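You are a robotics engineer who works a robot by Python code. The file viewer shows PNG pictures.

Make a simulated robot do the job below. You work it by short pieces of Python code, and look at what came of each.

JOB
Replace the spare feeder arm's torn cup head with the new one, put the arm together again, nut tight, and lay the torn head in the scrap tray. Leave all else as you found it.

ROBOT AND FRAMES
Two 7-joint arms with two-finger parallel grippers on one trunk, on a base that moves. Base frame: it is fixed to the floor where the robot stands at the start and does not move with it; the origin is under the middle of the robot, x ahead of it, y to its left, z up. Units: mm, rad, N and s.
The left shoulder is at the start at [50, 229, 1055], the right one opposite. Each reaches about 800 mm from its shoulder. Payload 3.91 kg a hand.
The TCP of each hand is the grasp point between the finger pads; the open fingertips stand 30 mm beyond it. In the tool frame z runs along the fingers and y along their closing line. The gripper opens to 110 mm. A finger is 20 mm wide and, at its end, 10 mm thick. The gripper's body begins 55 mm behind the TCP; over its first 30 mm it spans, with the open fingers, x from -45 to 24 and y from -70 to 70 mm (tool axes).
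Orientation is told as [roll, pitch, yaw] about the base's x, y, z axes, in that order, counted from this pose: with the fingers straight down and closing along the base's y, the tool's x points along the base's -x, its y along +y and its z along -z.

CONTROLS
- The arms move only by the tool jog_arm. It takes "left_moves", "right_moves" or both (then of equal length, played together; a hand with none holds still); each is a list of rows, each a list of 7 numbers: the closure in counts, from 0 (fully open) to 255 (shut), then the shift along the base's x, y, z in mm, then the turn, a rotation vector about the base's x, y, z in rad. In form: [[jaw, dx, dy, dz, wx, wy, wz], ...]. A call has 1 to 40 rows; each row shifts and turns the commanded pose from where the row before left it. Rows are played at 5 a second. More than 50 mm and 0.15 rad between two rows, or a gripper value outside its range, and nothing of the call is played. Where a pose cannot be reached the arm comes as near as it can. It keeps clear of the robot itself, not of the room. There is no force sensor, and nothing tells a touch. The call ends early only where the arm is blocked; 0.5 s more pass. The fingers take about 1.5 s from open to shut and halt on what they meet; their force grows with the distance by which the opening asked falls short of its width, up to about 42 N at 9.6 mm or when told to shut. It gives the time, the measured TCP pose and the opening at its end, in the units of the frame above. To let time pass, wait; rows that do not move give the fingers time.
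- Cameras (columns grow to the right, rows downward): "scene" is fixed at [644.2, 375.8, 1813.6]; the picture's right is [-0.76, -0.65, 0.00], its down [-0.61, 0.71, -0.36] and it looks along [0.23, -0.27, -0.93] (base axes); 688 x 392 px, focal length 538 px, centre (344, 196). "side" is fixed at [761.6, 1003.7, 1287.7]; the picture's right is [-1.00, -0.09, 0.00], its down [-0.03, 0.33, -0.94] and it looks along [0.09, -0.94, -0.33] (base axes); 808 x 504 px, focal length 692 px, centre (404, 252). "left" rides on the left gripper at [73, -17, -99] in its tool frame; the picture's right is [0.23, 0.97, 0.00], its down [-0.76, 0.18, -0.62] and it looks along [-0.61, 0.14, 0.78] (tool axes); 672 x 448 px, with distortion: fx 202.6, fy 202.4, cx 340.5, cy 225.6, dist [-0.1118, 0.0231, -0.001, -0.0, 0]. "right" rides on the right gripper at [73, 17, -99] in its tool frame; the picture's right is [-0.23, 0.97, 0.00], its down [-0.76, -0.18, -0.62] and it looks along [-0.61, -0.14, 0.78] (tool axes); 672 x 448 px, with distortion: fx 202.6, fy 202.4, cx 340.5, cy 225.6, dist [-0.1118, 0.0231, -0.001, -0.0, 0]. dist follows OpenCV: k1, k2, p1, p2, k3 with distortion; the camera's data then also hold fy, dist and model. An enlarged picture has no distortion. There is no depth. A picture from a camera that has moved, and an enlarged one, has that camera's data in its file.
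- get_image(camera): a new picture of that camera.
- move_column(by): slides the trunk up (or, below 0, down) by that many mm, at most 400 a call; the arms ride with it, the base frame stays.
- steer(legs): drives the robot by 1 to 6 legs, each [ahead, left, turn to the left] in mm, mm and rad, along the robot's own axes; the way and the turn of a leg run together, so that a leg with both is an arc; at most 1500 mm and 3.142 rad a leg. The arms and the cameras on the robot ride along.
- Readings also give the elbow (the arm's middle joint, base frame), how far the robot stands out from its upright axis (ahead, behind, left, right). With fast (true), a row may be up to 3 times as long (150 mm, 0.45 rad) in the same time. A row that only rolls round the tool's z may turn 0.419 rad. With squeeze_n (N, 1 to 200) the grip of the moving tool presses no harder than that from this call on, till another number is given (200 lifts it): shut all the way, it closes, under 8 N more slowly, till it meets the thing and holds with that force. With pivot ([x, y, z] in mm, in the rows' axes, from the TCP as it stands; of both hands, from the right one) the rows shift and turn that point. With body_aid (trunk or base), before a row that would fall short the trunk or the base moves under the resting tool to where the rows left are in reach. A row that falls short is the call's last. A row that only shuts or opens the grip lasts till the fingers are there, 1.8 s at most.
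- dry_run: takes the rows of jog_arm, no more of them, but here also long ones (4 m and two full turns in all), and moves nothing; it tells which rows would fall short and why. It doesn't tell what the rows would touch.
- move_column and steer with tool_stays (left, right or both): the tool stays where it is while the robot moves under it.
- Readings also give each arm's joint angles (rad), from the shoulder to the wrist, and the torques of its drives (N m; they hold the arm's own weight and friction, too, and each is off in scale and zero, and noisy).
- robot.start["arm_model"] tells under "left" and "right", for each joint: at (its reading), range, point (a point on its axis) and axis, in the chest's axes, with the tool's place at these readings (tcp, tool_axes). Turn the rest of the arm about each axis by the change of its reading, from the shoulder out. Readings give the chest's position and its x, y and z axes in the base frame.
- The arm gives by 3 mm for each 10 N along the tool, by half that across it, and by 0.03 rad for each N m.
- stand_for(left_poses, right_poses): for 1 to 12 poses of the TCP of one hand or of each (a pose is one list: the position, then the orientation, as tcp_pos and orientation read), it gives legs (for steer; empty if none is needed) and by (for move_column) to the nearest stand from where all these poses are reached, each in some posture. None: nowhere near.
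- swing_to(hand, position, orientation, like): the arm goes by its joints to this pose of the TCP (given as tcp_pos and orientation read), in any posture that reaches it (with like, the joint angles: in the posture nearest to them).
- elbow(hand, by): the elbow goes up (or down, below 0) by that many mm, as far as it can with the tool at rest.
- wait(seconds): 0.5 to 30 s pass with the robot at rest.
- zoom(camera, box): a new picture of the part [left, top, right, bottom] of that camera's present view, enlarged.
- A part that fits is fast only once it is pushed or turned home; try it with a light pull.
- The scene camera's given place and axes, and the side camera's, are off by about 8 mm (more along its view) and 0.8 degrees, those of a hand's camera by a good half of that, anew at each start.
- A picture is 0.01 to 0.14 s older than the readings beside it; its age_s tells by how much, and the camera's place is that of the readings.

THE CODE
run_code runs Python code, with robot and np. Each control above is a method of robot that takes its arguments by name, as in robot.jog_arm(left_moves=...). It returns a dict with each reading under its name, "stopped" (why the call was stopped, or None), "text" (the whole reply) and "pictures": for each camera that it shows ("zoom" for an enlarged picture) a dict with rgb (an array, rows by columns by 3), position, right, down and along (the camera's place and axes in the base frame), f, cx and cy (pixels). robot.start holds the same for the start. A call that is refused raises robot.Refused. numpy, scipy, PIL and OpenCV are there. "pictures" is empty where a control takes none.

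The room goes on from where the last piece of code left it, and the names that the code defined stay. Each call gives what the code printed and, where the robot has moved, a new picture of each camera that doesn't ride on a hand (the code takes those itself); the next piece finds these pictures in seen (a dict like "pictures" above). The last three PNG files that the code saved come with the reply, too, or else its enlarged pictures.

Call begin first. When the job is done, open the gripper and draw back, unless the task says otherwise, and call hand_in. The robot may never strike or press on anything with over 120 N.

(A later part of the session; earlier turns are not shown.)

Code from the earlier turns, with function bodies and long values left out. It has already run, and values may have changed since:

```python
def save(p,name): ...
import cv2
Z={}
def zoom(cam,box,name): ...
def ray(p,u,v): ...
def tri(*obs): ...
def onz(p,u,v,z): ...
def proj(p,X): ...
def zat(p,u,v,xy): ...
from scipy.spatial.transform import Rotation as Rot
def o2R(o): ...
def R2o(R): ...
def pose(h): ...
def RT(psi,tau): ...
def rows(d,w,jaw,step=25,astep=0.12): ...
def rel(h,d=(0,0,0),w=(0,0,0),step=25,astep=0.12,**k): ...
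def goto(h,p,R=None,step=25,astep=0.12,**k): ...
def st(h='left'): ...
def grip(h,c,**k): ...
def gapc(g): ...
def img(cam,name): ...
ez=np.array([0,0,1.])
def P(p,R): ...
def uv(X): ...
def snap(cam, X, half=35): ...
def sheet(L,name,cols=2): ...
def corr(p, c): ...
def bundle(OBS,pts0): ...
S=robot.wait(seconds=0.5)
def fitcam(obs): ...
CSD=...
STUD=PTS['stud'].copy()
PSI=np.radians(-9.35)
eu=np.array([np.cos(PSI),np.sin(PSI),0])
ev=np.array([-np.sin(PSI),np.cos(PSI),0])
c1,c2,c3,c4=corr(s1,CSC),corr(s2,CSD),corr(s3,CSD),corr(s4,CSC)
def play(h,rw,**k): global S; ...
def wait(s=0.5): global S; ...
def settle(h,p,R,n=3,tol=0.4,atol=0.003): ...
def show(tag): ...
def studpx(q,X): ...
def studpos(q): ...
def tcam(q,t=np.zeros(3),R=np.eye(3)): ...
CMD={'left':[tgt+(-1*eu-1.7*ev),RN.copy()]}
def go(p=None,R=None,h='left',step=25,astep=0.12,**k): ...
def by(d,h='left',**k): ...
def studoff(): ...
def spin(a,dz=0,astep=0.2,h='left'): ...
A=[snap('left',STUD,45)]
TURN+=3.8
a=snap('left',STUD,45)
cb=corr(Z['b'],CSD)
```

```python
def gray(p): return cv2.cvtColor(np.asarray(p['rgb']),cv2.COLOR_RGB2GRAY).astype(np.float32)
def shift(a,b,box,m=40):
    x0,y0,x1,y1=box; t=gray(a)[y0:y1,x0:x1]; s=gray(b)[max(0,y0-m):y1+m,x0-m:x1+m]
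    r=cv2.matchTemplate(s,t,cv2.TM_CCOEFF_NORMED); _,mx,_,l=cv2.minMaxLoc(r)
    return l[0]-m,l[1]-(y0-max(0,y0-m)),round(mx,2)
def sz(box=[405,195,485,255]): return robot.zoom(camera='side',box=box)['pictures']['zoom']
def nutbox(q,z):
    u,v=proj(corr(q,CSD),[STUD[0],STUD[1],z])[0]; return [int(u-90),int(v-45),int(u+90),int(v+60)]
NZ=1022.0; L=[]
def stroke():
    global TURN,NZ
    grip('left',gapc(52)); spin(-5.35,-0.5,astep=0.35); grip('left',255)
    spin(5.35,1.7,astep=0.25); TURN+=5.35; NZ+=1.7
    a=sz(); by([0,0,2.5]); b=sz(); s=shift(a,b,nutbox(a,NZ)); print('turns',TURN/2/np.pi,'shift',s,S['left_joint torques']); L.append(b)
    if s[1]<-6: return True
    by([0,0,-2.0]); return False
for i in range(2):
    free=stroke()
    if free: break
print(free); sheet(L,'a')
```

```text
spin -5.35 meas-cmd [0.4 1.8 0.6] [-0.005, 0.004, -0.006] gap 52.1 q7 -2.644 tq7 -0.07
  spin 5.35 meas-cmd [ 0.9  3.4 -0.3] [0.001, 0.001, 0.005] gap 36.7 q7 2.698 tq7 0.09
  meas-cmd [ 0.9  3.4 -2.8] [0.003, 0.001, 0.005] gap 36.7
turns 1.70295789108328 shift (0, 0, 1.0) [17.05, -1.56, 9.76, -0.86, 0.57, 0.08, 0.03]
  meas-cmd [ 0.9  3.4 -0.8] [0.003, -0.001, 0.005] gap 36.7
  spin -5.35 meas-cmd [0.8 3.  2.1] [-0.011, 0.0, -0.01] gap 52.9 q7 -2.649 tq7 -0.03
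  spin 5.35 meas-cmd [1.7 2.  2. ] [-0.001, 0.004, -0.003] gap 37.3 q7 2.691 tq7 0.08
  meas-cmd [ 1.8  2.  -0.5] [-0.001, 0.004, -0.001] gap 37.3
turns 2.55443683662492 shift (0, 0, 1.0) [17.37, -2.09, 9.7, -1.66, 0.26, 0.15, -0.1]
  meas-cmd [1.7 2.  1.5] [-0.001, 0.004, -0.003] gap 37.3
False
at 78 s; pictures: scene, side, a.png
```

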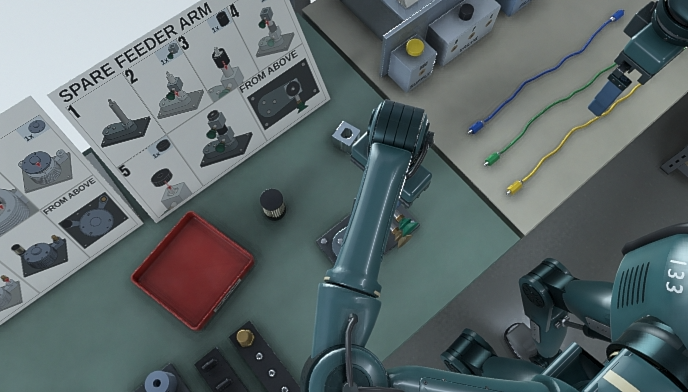

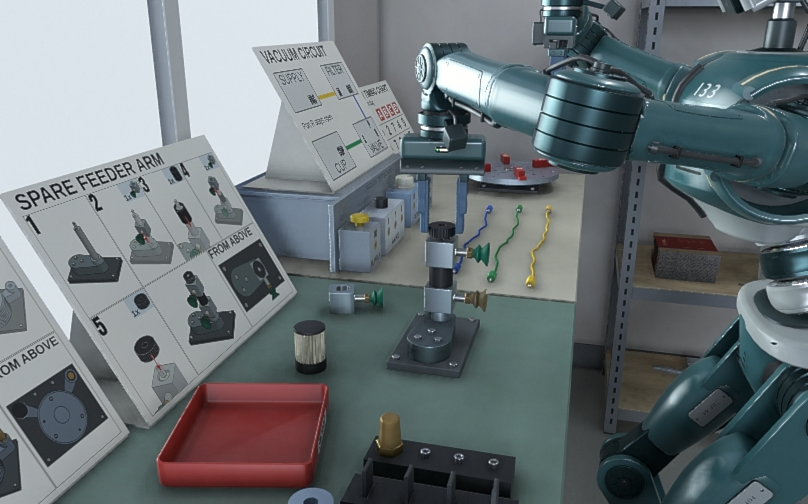

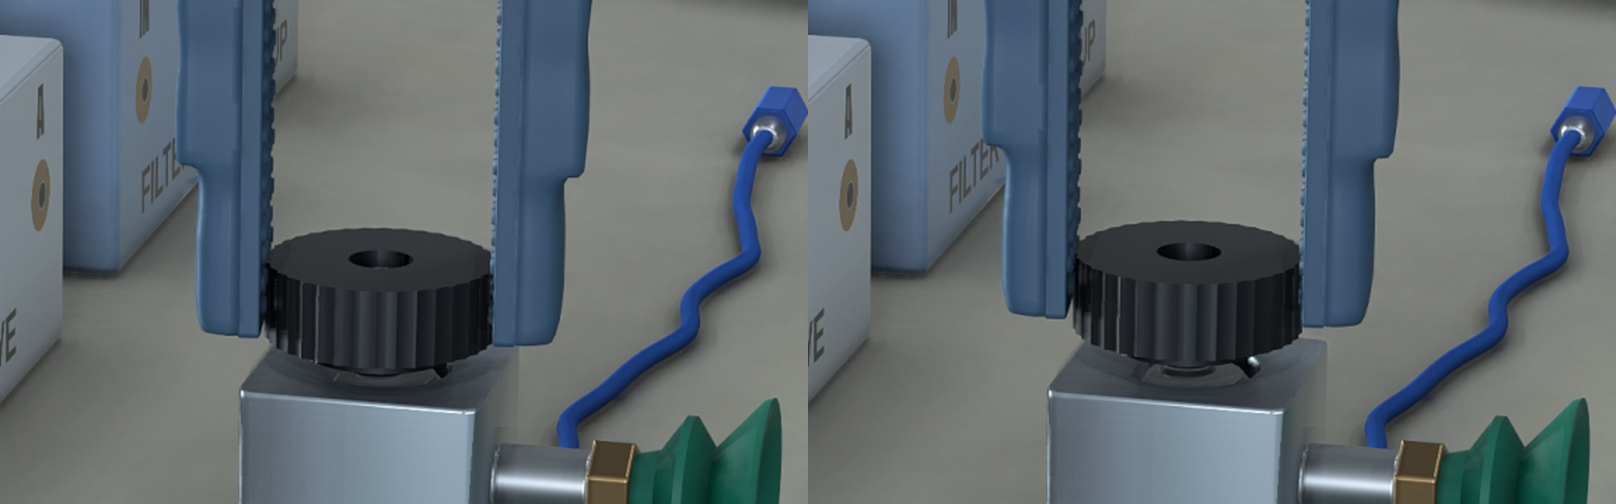

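```python
NZ=1024.4
def stroke(dz=0):
    global TURN,NZ
    grip('left',gapc(52)); spin(-5.35,dz,astep=0.35); grip('left',255)
    spin(5.35,1.3,astep=0.25); TURN+=5.35; NZ+=1.28
    a=sz(); by([0,0,2.5]); b=sz(); s=shift(a,b,nutbox(a,NZ)); print('turns',TURN/2/np.pi,'shift',s,S['left_joint torques']); L.append(b)
    if s[1]<-5: return True
    by([0,0,-2.5]); return False
L=[]
for i in range(2):
    free=stroke(-3 if i==0 else 0)
    if free: break
print(free,CMD['left'][0]); sheet(L,'a')
```

```text
spin -5.35 meas-cmd [-0.5  2.1  2.4] [-0.011, -0.001, -0.01] gap 51.9 q7 -2.651 tq7 -0.03
  spin 5.35 meas-cmd [2.4 1.  2.5] [-0.002, -0.001, 0.005] gap 36.9 q7 2.702 tq7 0.04
  meas-cmd [2.4 1.  0. ] [-0.002, 0.001, 0.005] gap 36.9
turns 3.40591578216656 shift (0, 0, 1.0) [16.68, -1.66, 9.01, -1.0, 0.84, 0.19, 0.02]
  meas-cmd [2.4 1.1 2.5] [-0.002, -0.001, 0.005] gap 36.9
  spin -5.35 meas-cmd [1.  1.3 5.3] [-0.008, -0.001, -0.009] gap 52.0 q7 -2.648 tq7 -0.02
  spin 5.35 meas-cmd [1.2 3.5 4.6] [-0.007, 0.002, -0.005] gap 36.0 q7 2.695 tq7 -0.02
  meas-cmd [1.4 2.2 2.2] [-0.007, 0.002, -0.007] gap 36.0
turns 4.2573947277082 shift (0, -7, 1.0) [14.37, -2.67, 7.16, -0.16, 0.45, 0.01, -0.08]
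True [ 799.42   95.29 1045.5 ]
at 100 s; pictures: scene, side, a.png
```

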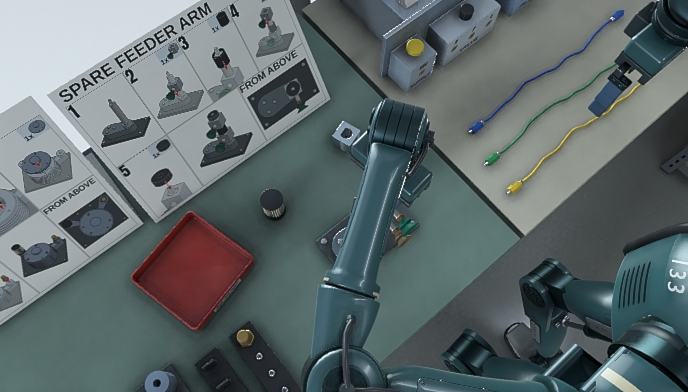

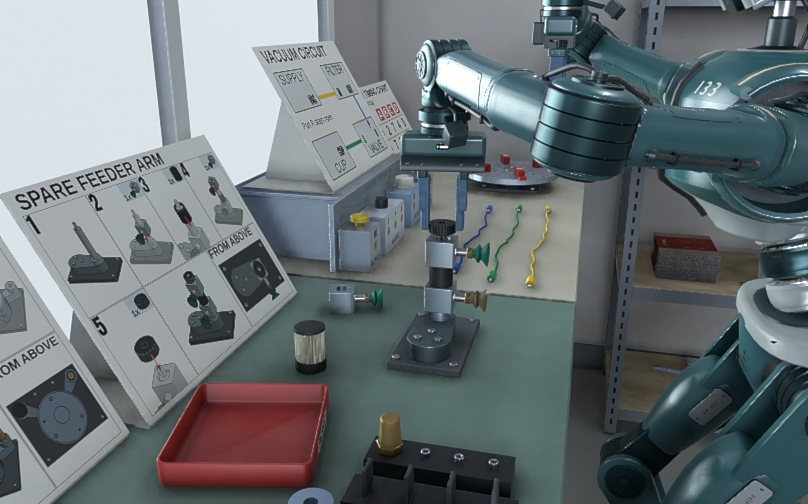

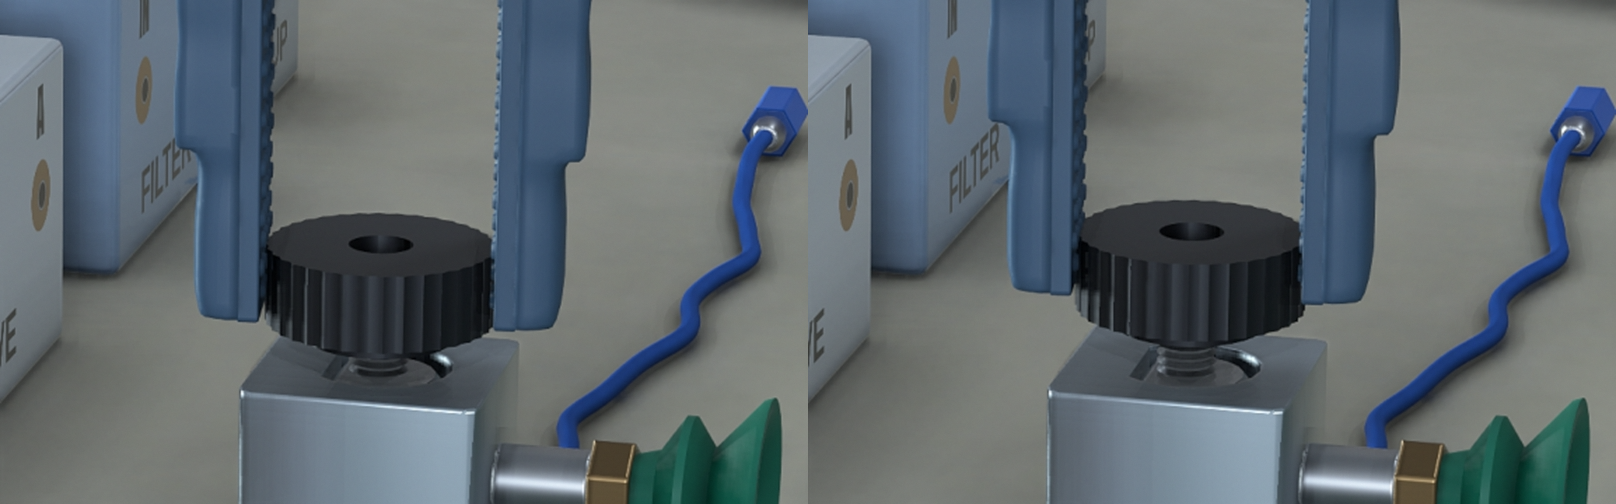

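```python
def sync(h='left'):
    CMD[h]=list(pose(h))
NUTFREE=pose('left'); print(NUTFREE[0])
by([0,0,4],step=2); a=sz(); by([0,0,22],step=4); b=sz([405,175,485,235]); st()
c=snap('left',STUD+[0,0,30],45)
sheet([a,b,c],'a')
```

```text
[ 801.2   97.2 1047.7]
  meas-cmd [0.4 2.5 3.2] [-0.005, 0.004, -0.007] gap 36.0
  meas-cmd [0.6 2.5 3.4] [-0.008, 0.005, -0.008] gap 35.8
t 102.1 left [ 800.4   97.7 1074.9] [-0.005, -0.008, -1.604] gap 35.8 q [ 1.78  0.78 -1.51  1.74 -1.38  1.75  2.69] tq [14.25 -1.58  6.64 -1.73 -0.01  0.06 -0.11]
at 102 s; pictures: scene, side, a.png
```

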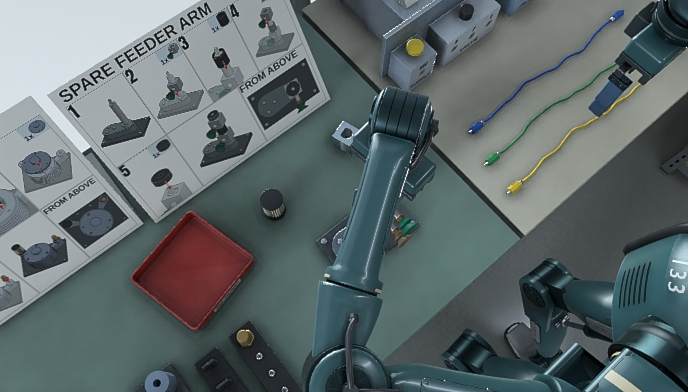

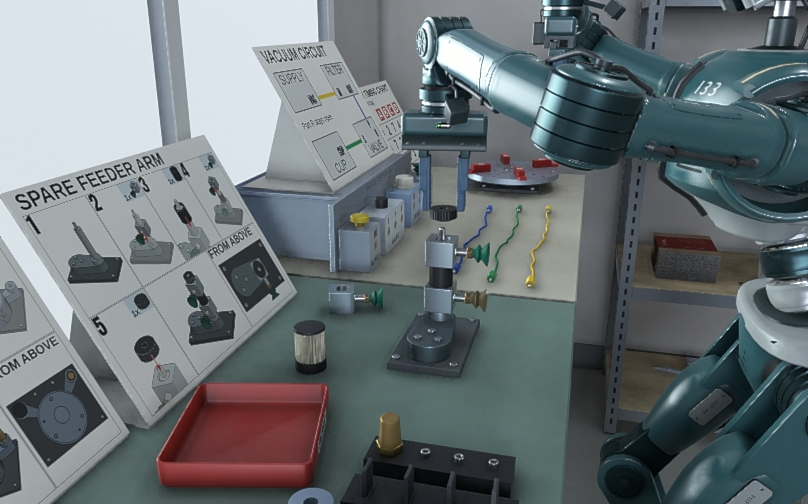

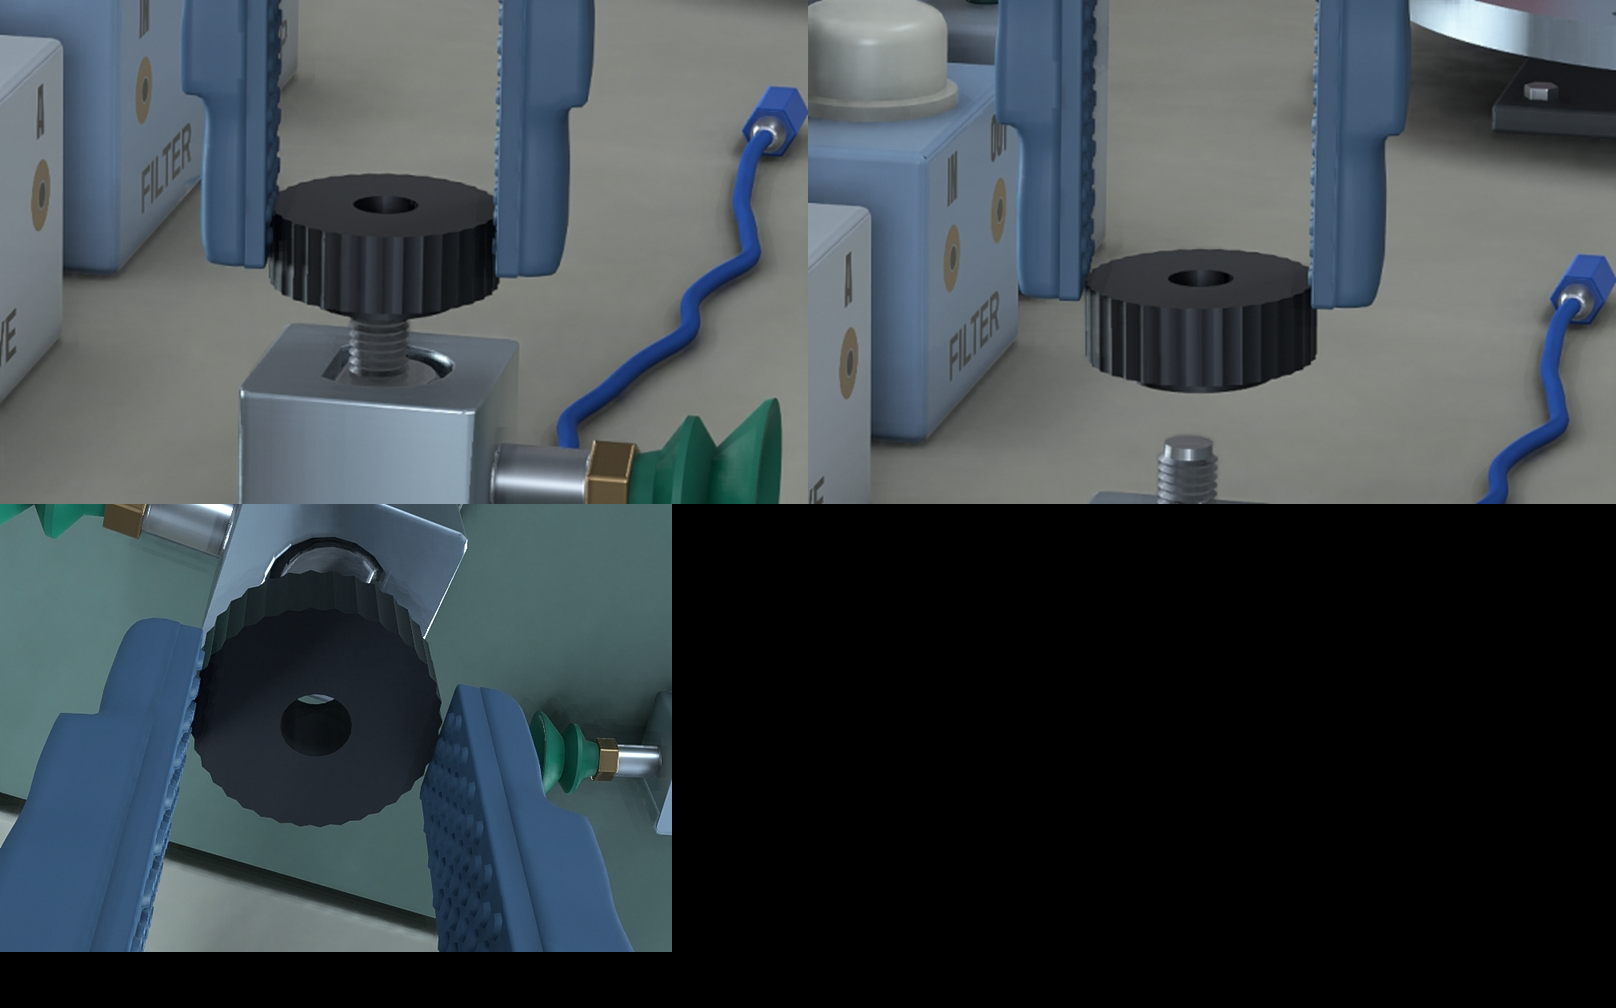

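```python
wait(1.0); b2=sz([405,175,485,235]); print('creep',shift(b,b2,[290,240,500,400]))
cb=corr(b2,CSD)
print('nut top',zat(cb,392,277,STUD[:2]),'stud top',zat(cb,380,443,STUD[:2]), 'tips',zat(cb,262,298,(STUD+[20,10,0])[:2]),zat(cb,515,307,(STUD+[-20,10,0])[:2]))
q=tcam(c)
for z in (24,26,28,30):
    print(z,onz(q,316,725-504,z),np.linalg.norm(onz(q,193,715-504,z)-onz(q,441,725-504,z)))
q=tcam(A[0]); print('ref',[ (z,onz(q,316,223,z),np.linalg.norm(onz(q,183,212,z)-onz(q,449,222,z))) for z in (17,)])
q=tcam(c,*pose('left'))
print('head corners',onz(q,466,540-504,1005)-STUD)
c2_=snap('left',STUD,70); save(c2_,'a.png')
```

```text
creep (0, 1, 1.0)
nut top [ 799.78   96.88 1048.58] stud top [ 801.15   96.92 1020.23] tips [ 820.5   106.88 1047.08] [ 779.44  106.91 1046.74]
24 [ 1.1 -0.9 24. ] 36.29825662675464
26 [-0.06 -0.66 26.  ] 36.87745904812041
28 [-1.22 -0.43 28.  ] 37.45666146948619
30 [-2.38 -0.2  30.  ] 38.03586389085196
ref [(17, array([ 0.02, -0.53, 17.  ]), np.float64(37.53051906194585))]
head corners [ 21.36  16.83 -15.36]
at 103 s; pictures: scene, side, a.png
```

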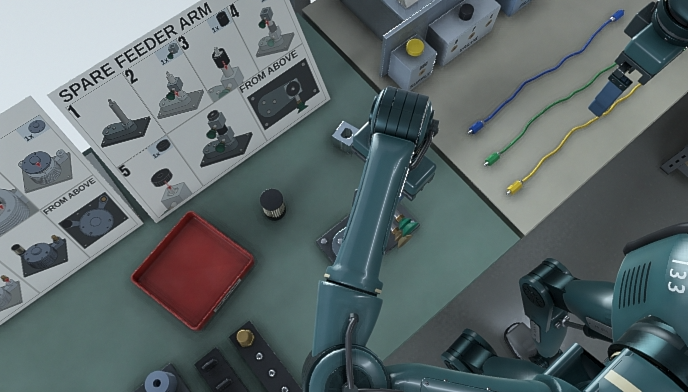

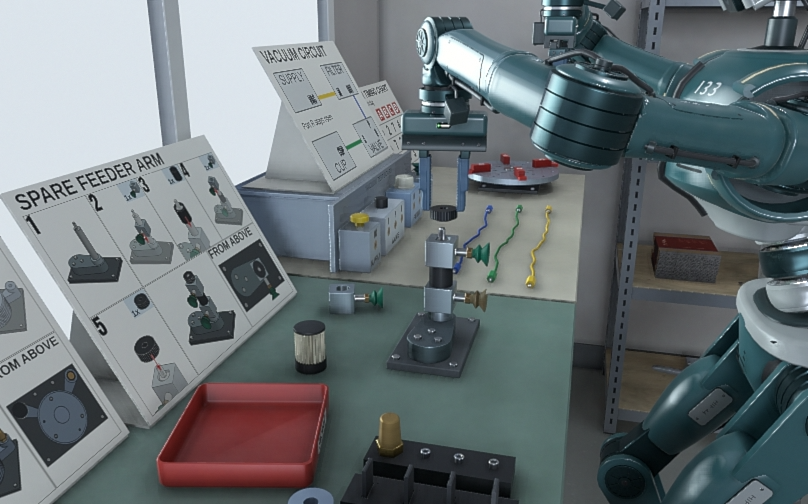

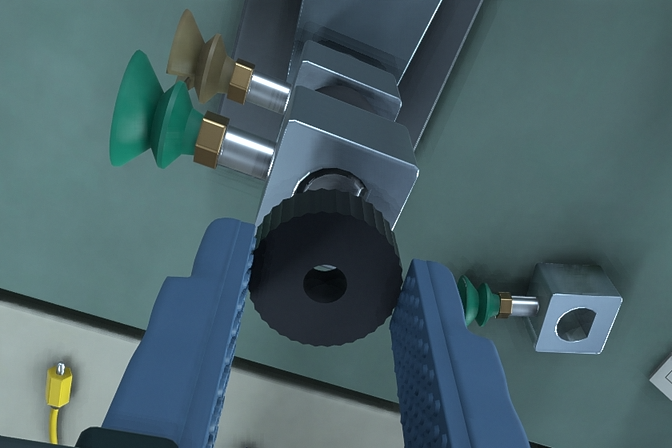

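```python
by([1.3,0,-11],step=3); a=sz([405,195,485,255]); c=snap('left',STUD+[0,0,15],60); sheet([a,c],'a'); st()
print(proj(corr(a,CSD),[STUD,STUD+[0,0,17]]))
```

```text
meas-cmd [-1.   2.5  3.7] [-0.008, 0.005, -0.008] gap 35.8
t 104.1 left [ 800.1   97.9 1064.2] [-0.005, -0.008, -1.604] gap 35.8 q [ 1.77  0.78 -1.52  1.75 -1.39  1.73  2.69] tq [13.71 -0.92  6.63 -0.62 -0.03 -0.05  0.01]
[[379.64 274.22]
 [381.81 174.95]]
at 104 s; pictures: scene, side, a.png
```

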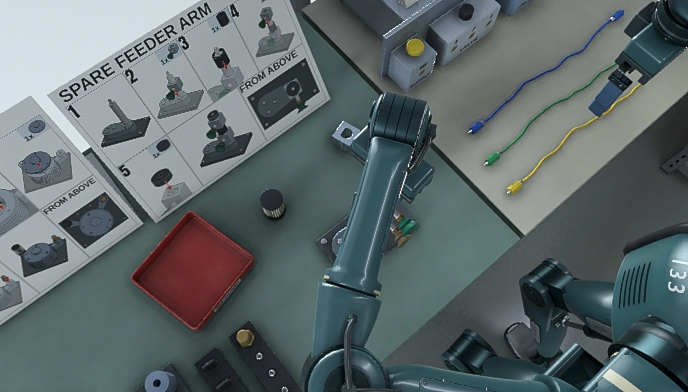

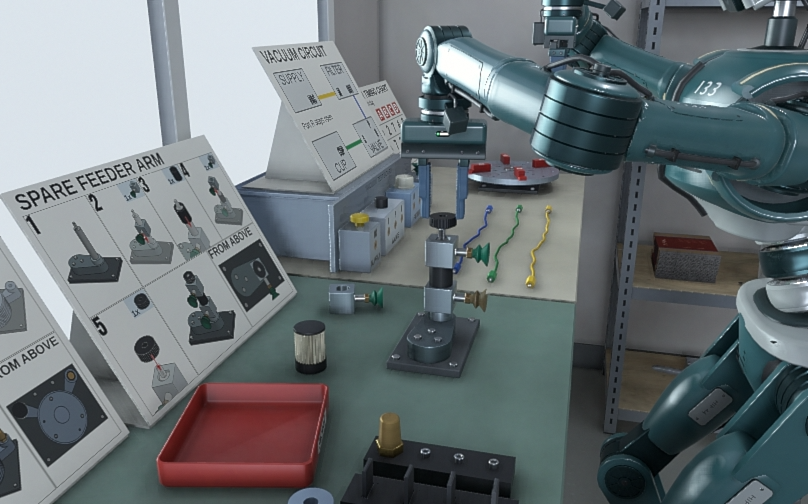

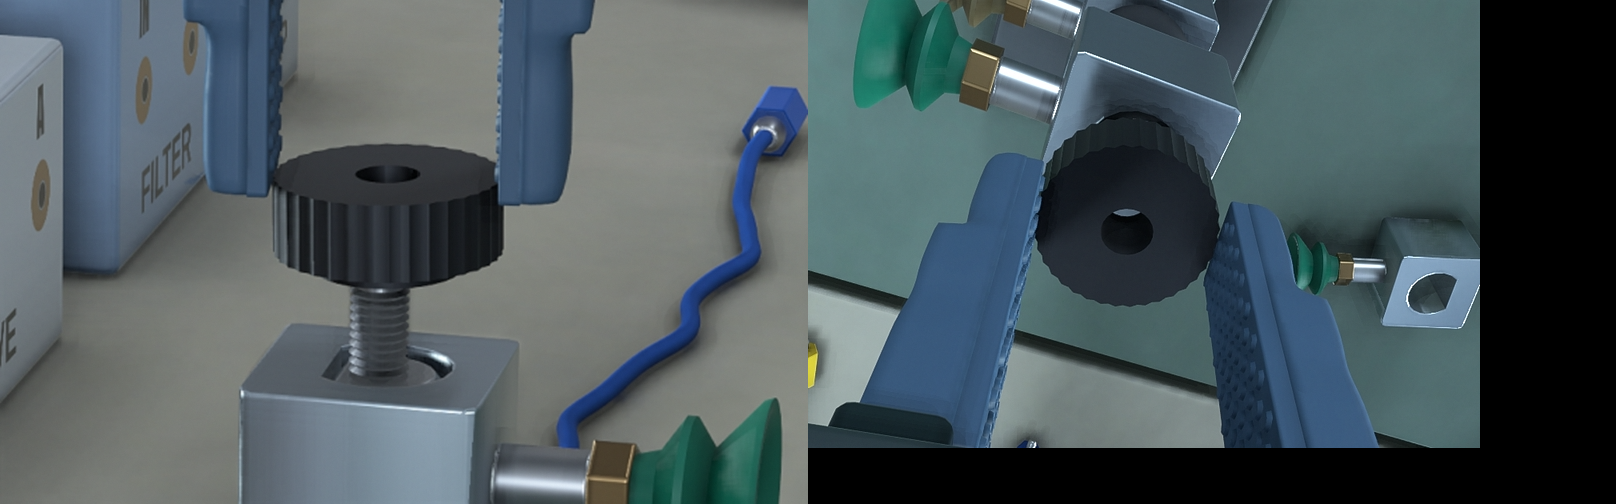

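```python
by([1.0,0,-0.5],step=1); a=sz(); by([0,0,-4],step=1); b=sz(); st(); by([0,0,-4],step=1); c=sz(); st(); d=snap('left',STUD+[0,0,8],50); sheet([a,b,c,d],'a')
```

```text
meas-cmd [0.1 1.3 4.9] [-0.008, 0.007, -0.008] gap 35.8
  meas-cmd [-0.3  2.8  4.7] [-0.006, 0.006, -0.007] gap 35.8
t 105.7 left [ 801.9   98.1 1060.7] [-0.006, -0.006, -1.603] gap 35.8 q [ 1.76  0.78 -1.52  1.75 -1.4   1.72  2.68] tq [13.42 -1.07  7.09 -1.44 -0.13 -0.12 -0.05]
  meas-cmd [0.1 2.9 4.9] [-0.005, 0.006, -0.008] gap 35.8
t 106.7 left [ 802.3   98.1 1056.9] [-0.006, -0.005, -1.604] gap 35.8 q [ 1.75  0.78 -1.53  1.75 -1.41  1.72  2.68] tq [13.45 -1.23  7.18 -0.89 -0.29 -0.68 -0.06]
at 107 s; pictures: scene, side, a.png
```

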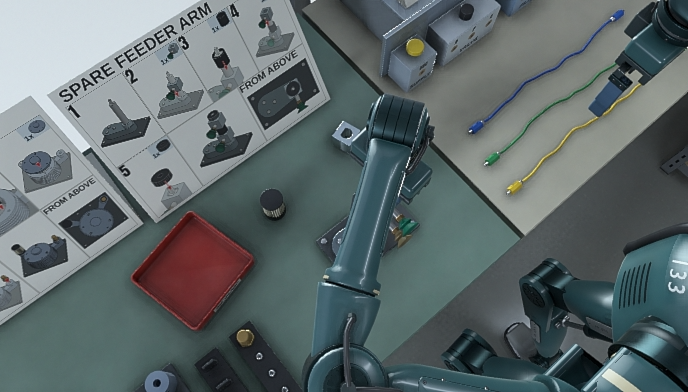

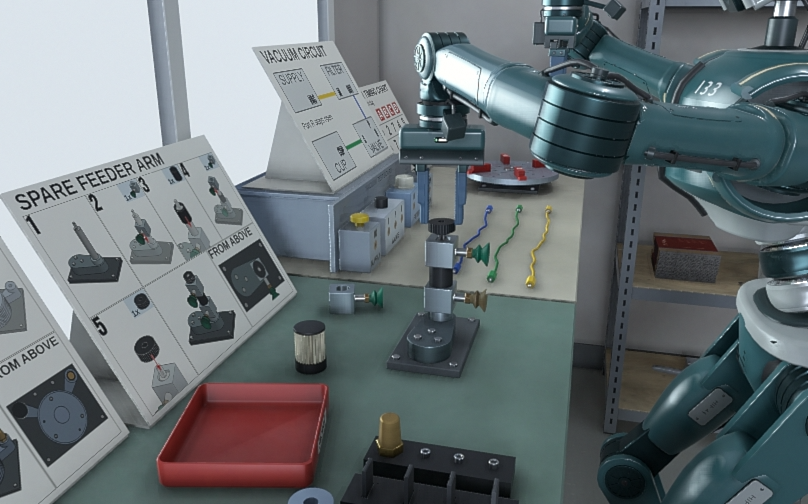

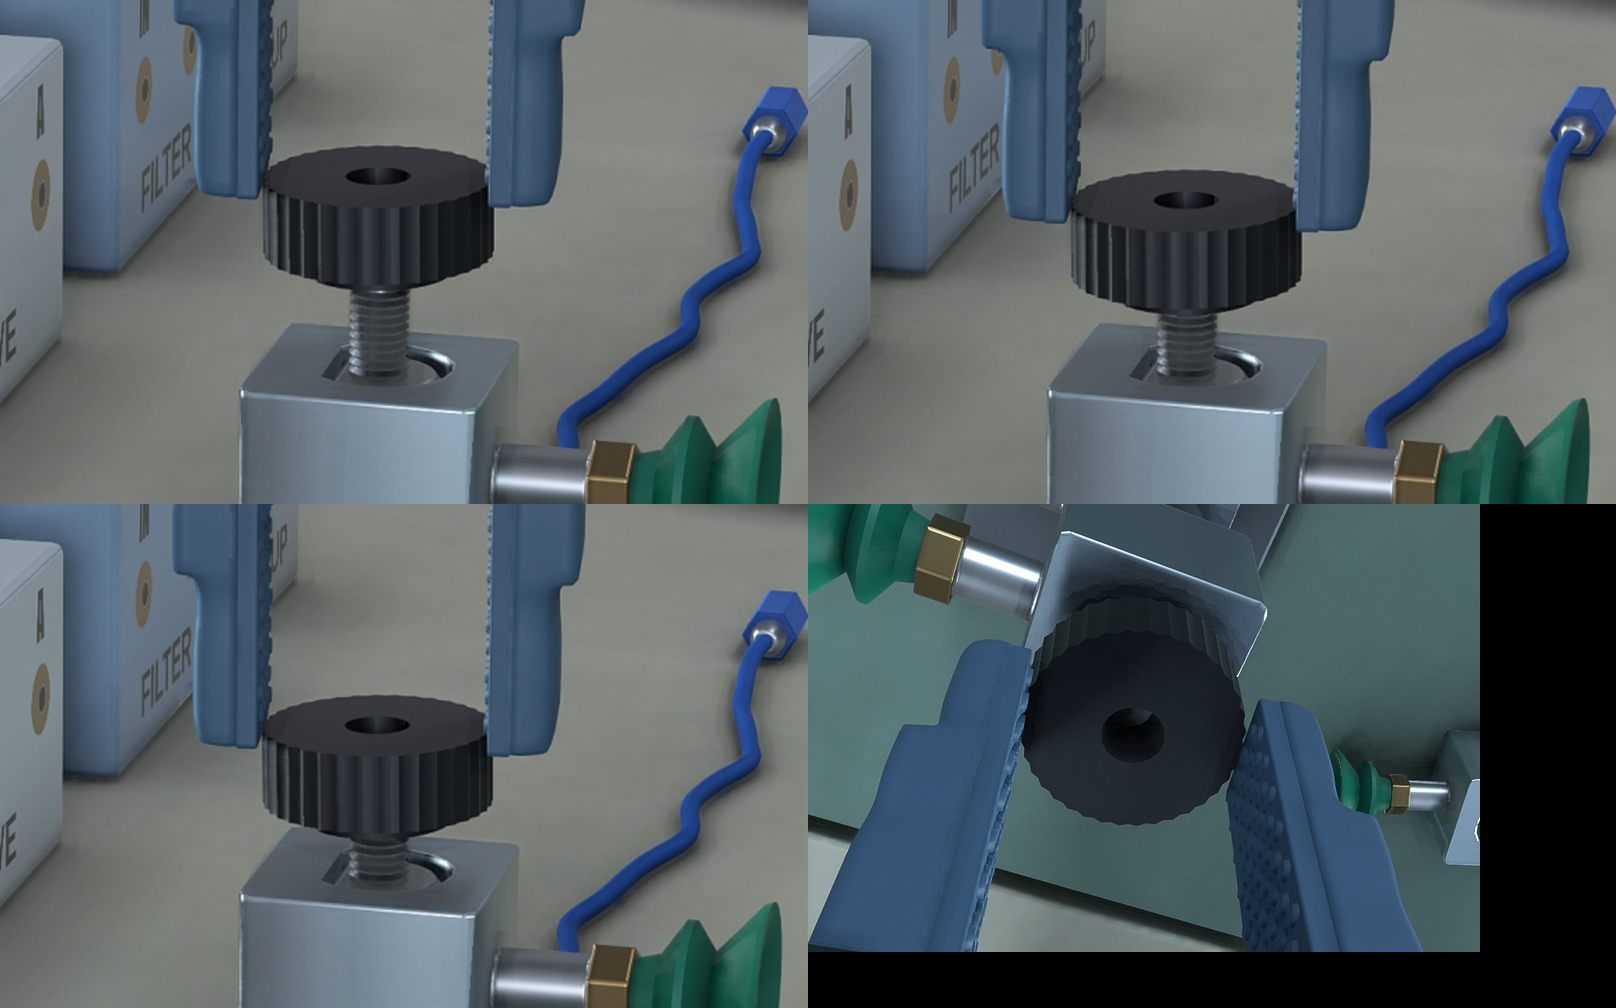

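```python
by([-0.4,0,-2],step=1); grip('left',gapc(50)); a=sz()
spin(-1.0,0,astep=0.3); by([0,0,-12.5],step=4); b=sz(); st(); d=snap('left',STUD+[0,0,8],45); sheet([a,b,d],'a')
print(zat(corr(a,CSD),379,240,STUD[:2]))
```

```text
meas-cmd [-1.   2.   5.9] [-0.005, 0.006, -0.008] gap 35.8
  spin -1.0 meas-cmd [1.2 1.7 4.4] [0.001, 0.008, -0.01] gap 50.2 q7 1.688 tq7 -0.1
  meas-cmd [1.4 3.9 3.8] [0.003, 0.009, -0.005] gap 50.2
t 110.7 left [ 803.3   98.9 1041.3] [-0.007, -0.006, -2.601] gap 50.2 q [ 1.69  0.78 -1.5   1.76 -1.45  1.71  1.69] tq [13.3  -0.42  6.83 -0.31 -0.08 -0.08  0.05]
[ 801.44   96.93 1026.24]
at 111 s; pictures: scene, side, a.png
```

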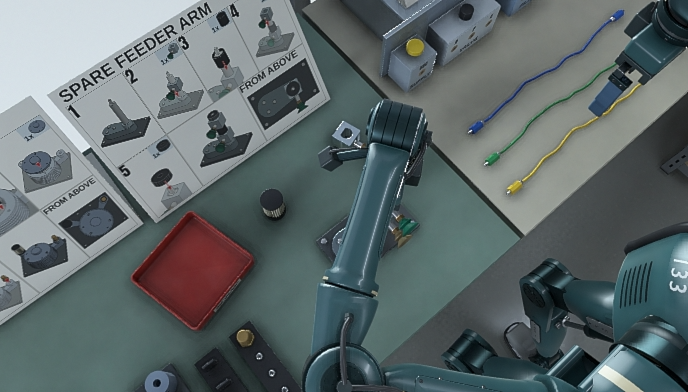

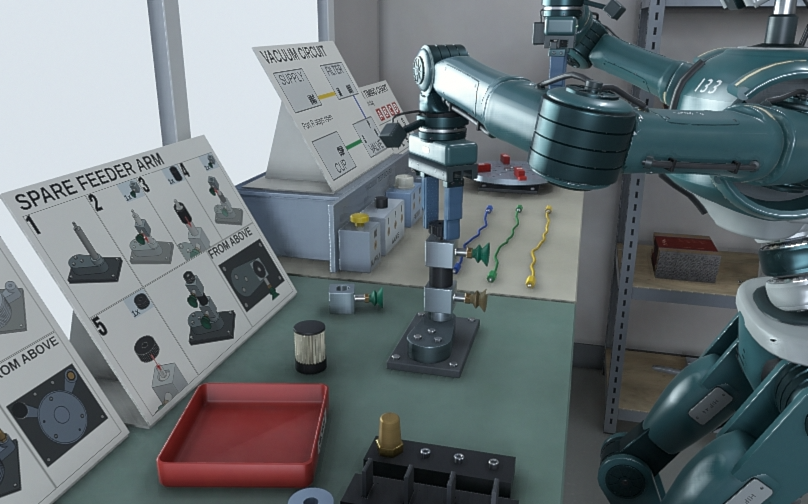

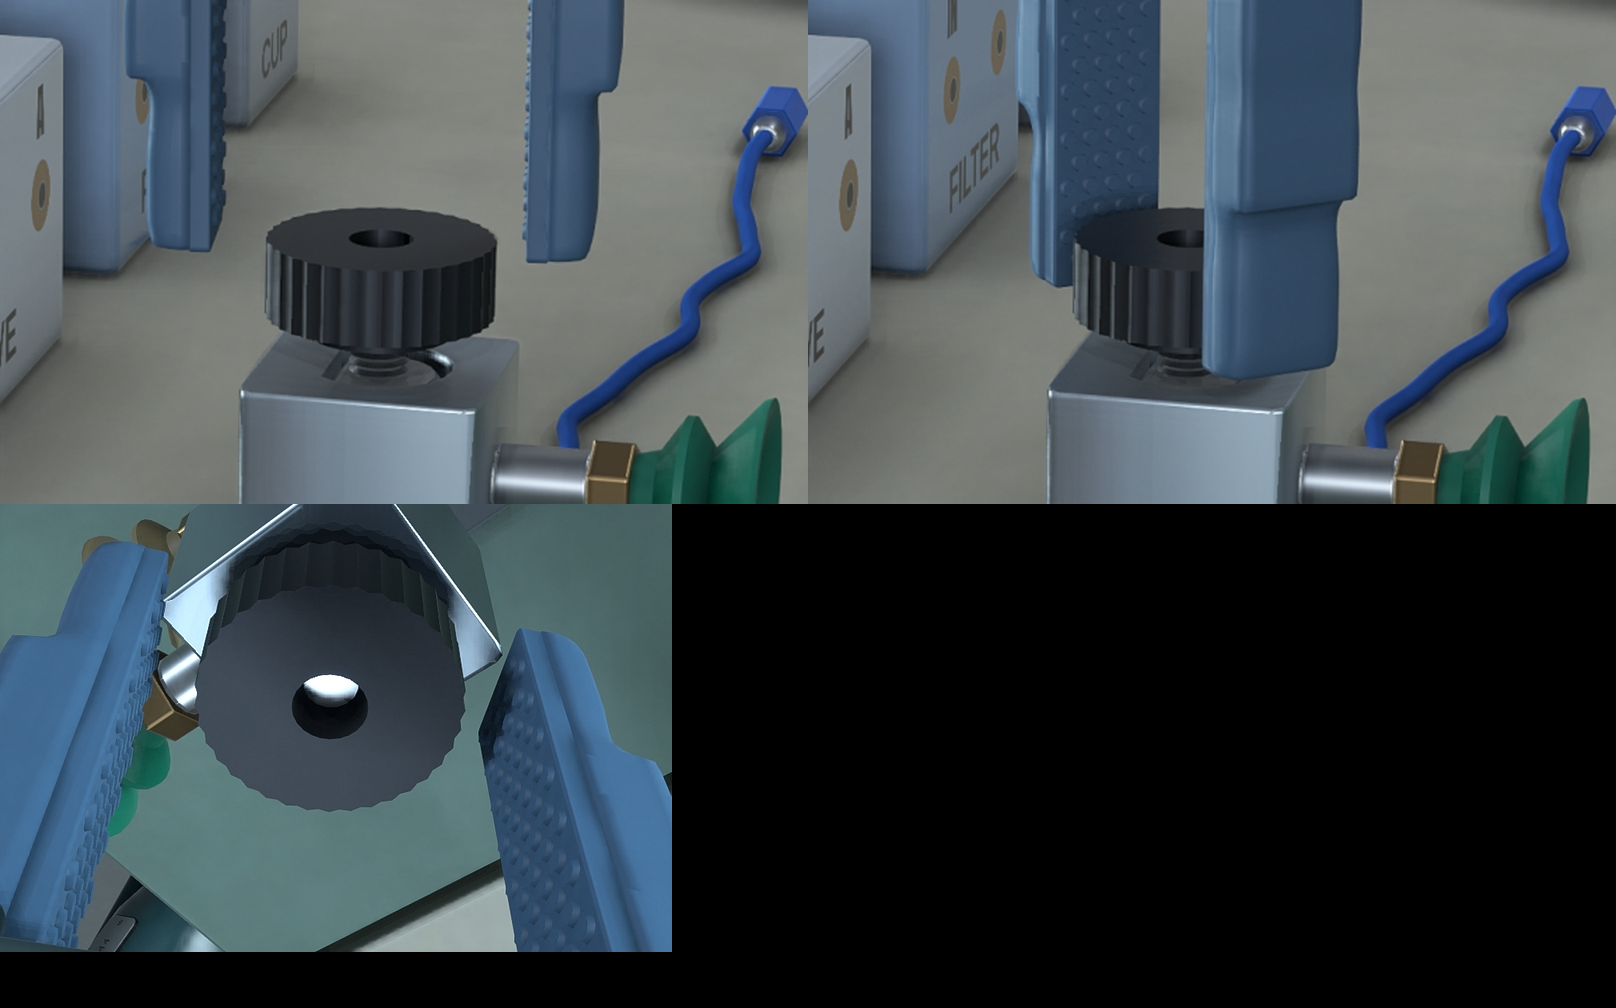

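```python
q=tcam(d); 
for z in (14,15,16): print(onz(q,330,706-504,z), np.linalg.norm(onz(q,196,695-504,z)-onz(q,465,705-504,z)))
o=onz(q,330,706-504,15); o[2]=0; dw=pose('left')[1]@o; dw[2]=0; print(dw)
by(dw*0.9); grip('left',255); st()
spin(0.8,0.5); st()
L=[sz()]
for i in range(3):
    by([0,0,4],step=1); st(); L.append(sz())
sheet(L,'a')
```

```text
[-0.4  -0.59 14.  ] 37.29937531703005
[-1.04 -0.46 15.  ] 37.622765089327636
[-1.69 -0.33 16.  ] 37.94615486162523
[-1.13 -0.14  0.  ]
  meas-cmd [2.3 1.7 5.1] [0.001, 0.008, -0.004] gap 50.2
t 112.0 left [ 802.9   96.3 1042.6] [-0.005, -0.006, -2.6] gap 36.1 q [ 1.69  0.78 -1.5   1.76 -1.45  1.71  1.7 ] tq [13.51 -0.95  6.45 -0.99 -0.04  0.01 -0.04]
  spin 0.8 meas-cmd [2.1 1.5 5.1] [-0.003, 0.006, -0.015] gap 37.1 q7 2.482 tq7 0.35
t 113.4 left [ 802.6   96.3 1043.1] [-0.005, -0.004, -1.811] gap 37.1 q [ 1.74  0.78 -1.55  1.76 -1.42  1.69  2.48] tq [14.58 -0.84  7.03 -1.64 -0.09  0.16  0.35]
  meas-cmd [0.7 2.6 3.6] [-0.003, 0.007, -0.006] gap 37.1
t 114.5 left [ 801.4   97.6 1045.6] [-0.006, -0.004, -1.802] gap 37.1 q [ 1.75  0.78 -1.55  1.76 -1.41  1.69  2.49] tq [14.52 -0.98  7.   -1.26 -0.01  0.13 -0.07]
  meas-cmd [1.1 2.5 5.1] [-0.003, 0.007, -0.006] gap 37.1
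t 115.6 left [ 801.8   97.5 1051.1] [-0.006, -0.004, -1.802] gap 37.1 q [ 1.76  0.78 -1.54  1.76 -1.41  1.7   2.49] tq [14.27 -1.4   6.84 -1.66 -0.01  0.11 -0.06]
  meas-cmd [1.7 1.8 3.6] [-0.003, 0.007, -0.008] gap 37.1
t 116.6 left [ 802.3   96.7 1053.6] [-0.006, -0.004, -1.804] gap 37.1 q [ 1.76  0.78 -1.54  1.76 -1.4   1.71  2.49] tq [14.24 -1.68  6.71 -1.04  0.02  0.08 -0.11]
at 117 s; pictures: scene, side, a.png
```

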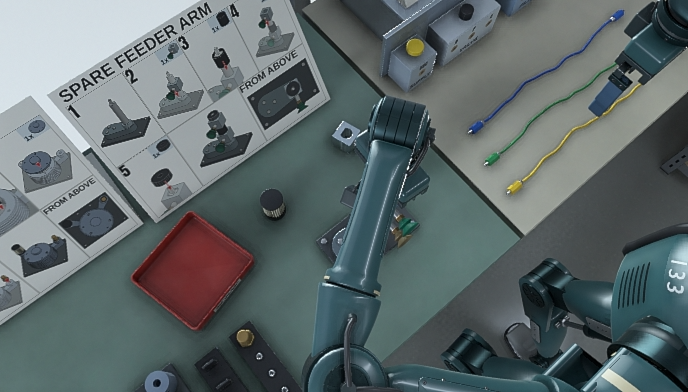

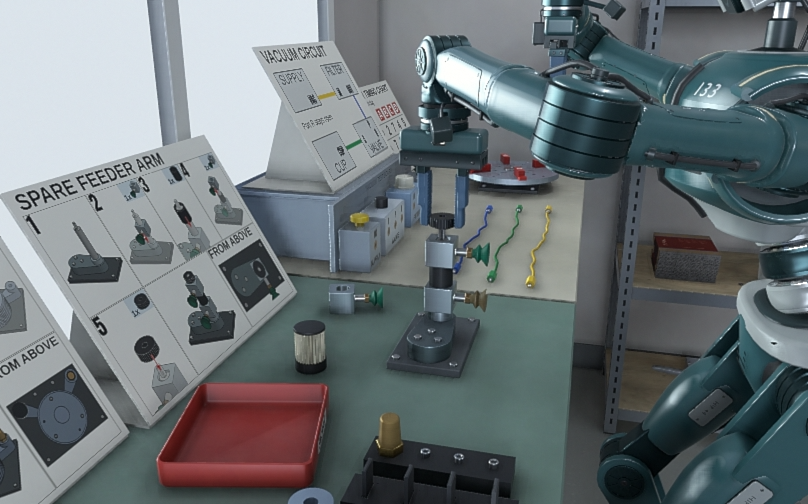

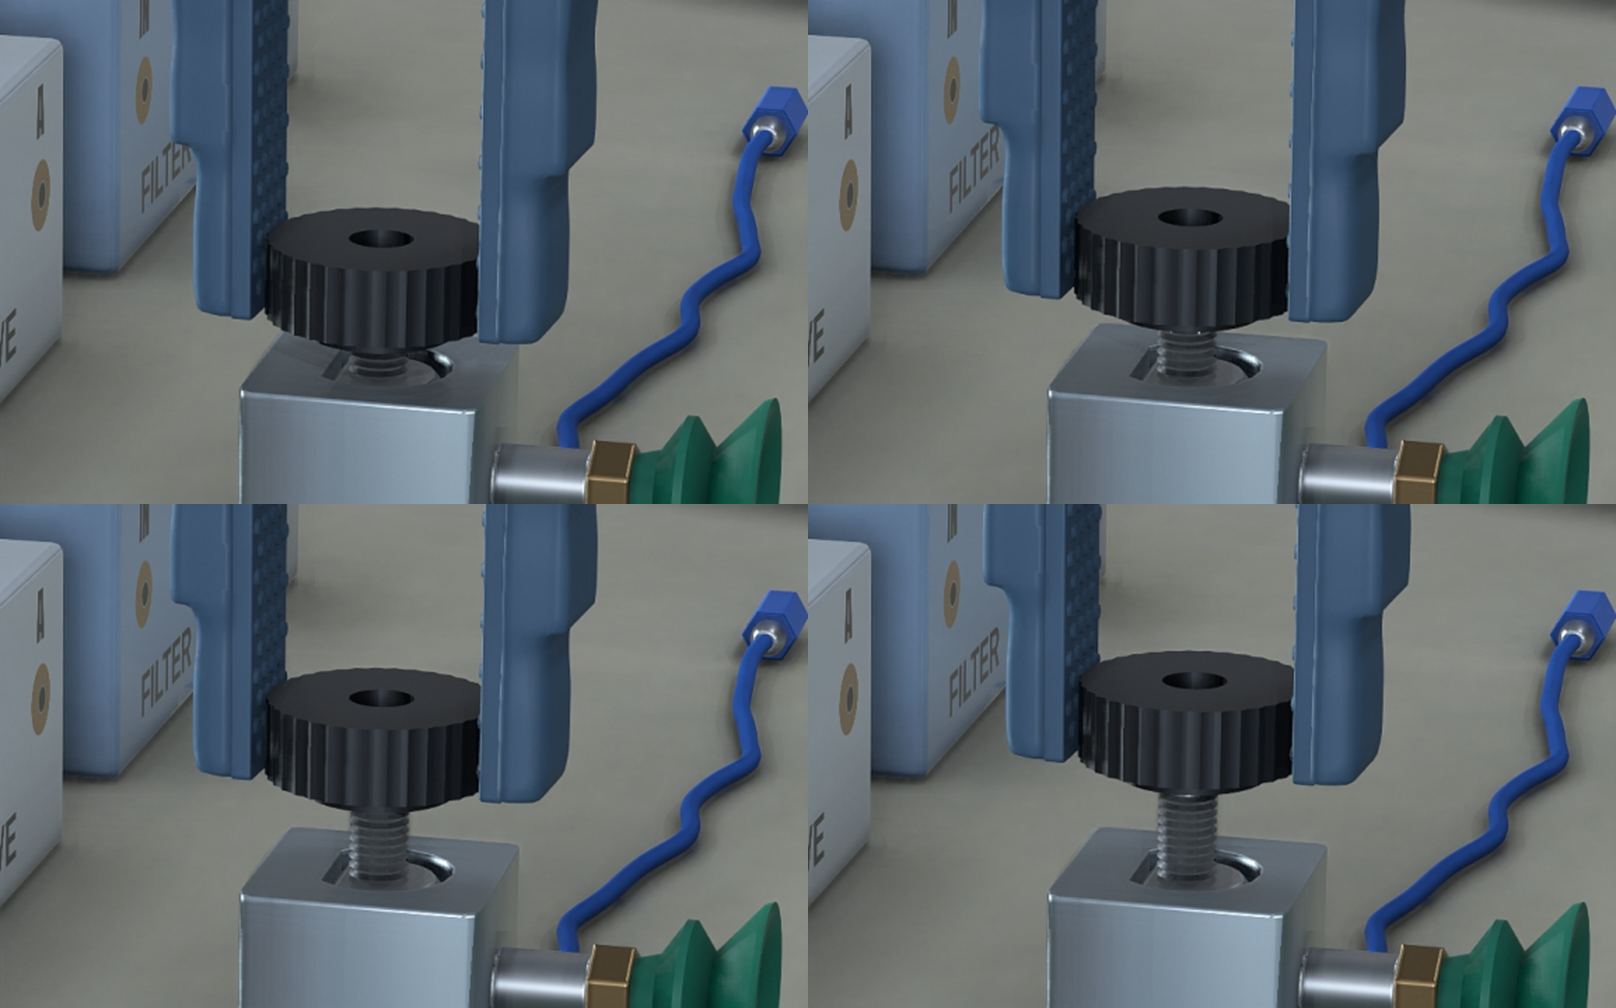

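```python
def W(u,v,z): return u*eu+v*ev+z*ez
sync(); by([0,0,25],step=8)
NUTP=W(655,110,0)
go(NUTP+[0,0,1078],RT(PSI,0),astep=0.15); go(NUTP+[0,0,900]); st()
q=snap('side',NUTP+[0,0,865],35); save(q,'a.png'); Z['a']=q
print(proj(corr(q,CSD),[NUTP+[0,0,851]]))
```

```text
meas-cmd [-1.4 -0.   1.5] [-0.002, 0.0, 0.002] gap 37.1
  meas-cmd [-3.1  0.6 -0.8] [-0.002, 0.003, -0.0] gap 37.1
  meas-cmd [-0.6 -1.   1.6] [-0.003, 0.007, 0.006] gap 37.1
t 122.3 left [663.4   1.2 901.6] [0.004, -0.006, 2.984] gap 37.1 q [ 1.44  0.57 -1.67  2.13 -1.75  1.48  1.58] tq [11.88 -0.36  6.38  1.19 -0.1  -0.08  0.03]
[[422.92 370.25]]
at 122 s; pictures: scene, side, a.png
```

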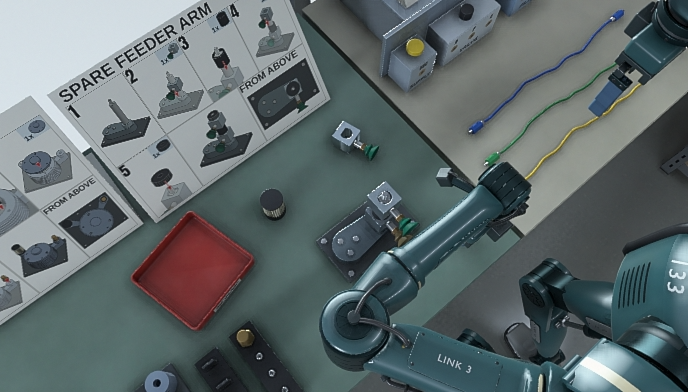

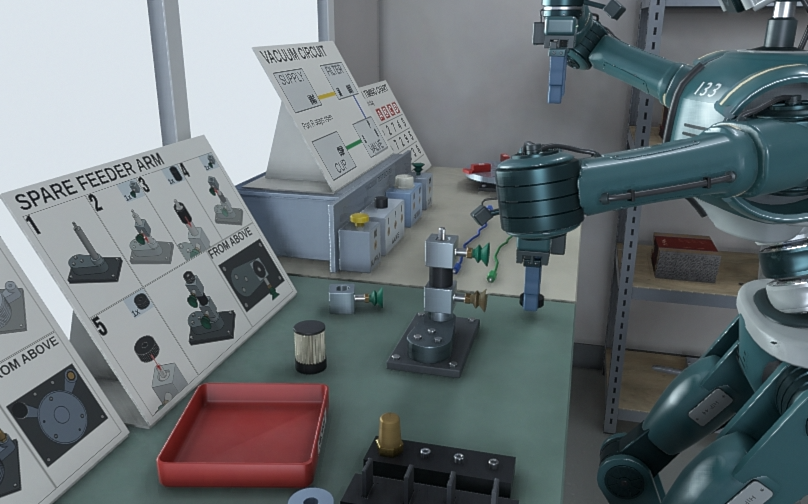

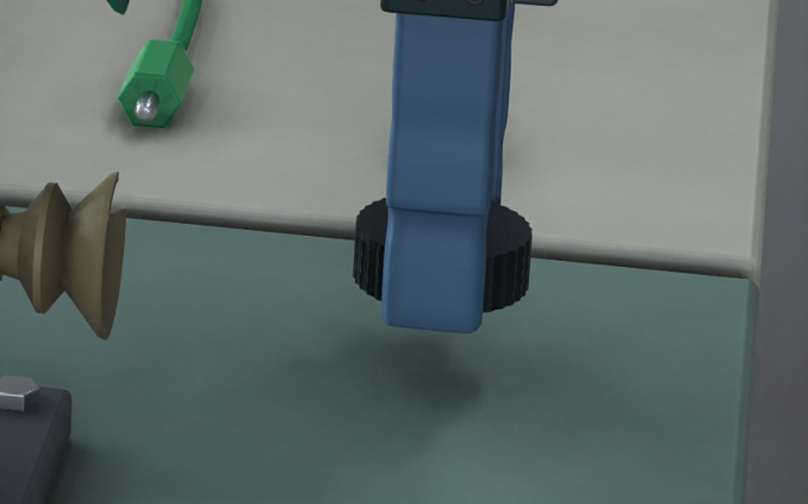

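```python
def tq(h='left',n=4):
    acc=[S[h+'_joint torques']]
    for i in range(n-1):
        wait(0.5); acc.append(S[h+'_joint torques'])
    return np.mean(acc,0)
by([0,0,-13],step=5); print(pose('left')[0],tq())
for i in range(5):
    by([0,0,-1.5],step=1.5); t=tq(n=2); print(pose('left')[0],t)
    if t[0]<10.3: break
q=snap('side',NUTP+[0,0,865],35); save(q,'a.png')
```

```text
meas-cmd [-1.1  0.8  1.9] [-0.002, 0.004, 0.006] gap 37.1
[663.2   3.1 888.9] [12.3  -0.39  6.23  1.15 -0.06 -0.02 -0.02]
  meas-cmd [-2.  -0.5  1.6] [-0.003, 0.005, 0.006] gap 37.1
[661.9   1.9 887.1] [12.42 -0.86  6.52  1.3  -0.1  -0.01 -0.05]
  meas-cmd [-2.2 -0.1  1.8] [-0.003, 0.005, 0.006] gap 37.1
[661.9   2.3 885.8] [12.07 -0.67  6.37  1.04 -0.1  -0.02 -0.07]
  meas-cmd [-0.5  0.8  1.6] [-0.003, 0.007, 0.006] gap 37.1
[663.7   2.9 884.2] [12.54 -0.67  6.34  1.1  -0.05 -0.04 -0.06]
  meas-cmd [0.1 0.5 1.6] [-0.003, 0.005, 0.006] gap 37.1
[664.3   2.6 882.6] [12.34 -0.71  5.91  0.98 -0.01  0.04 -0.02]
  meas-cmd [-0.   0.5  3.1] [-0.002, 0.004, 0.006] gap 37.1
[664.3   2.6 882.6] [10.46 -0.85  4.93  0.81 -0.17 -0.15 -0.06]
at 129 s; pictures: scene, side, a.png
```

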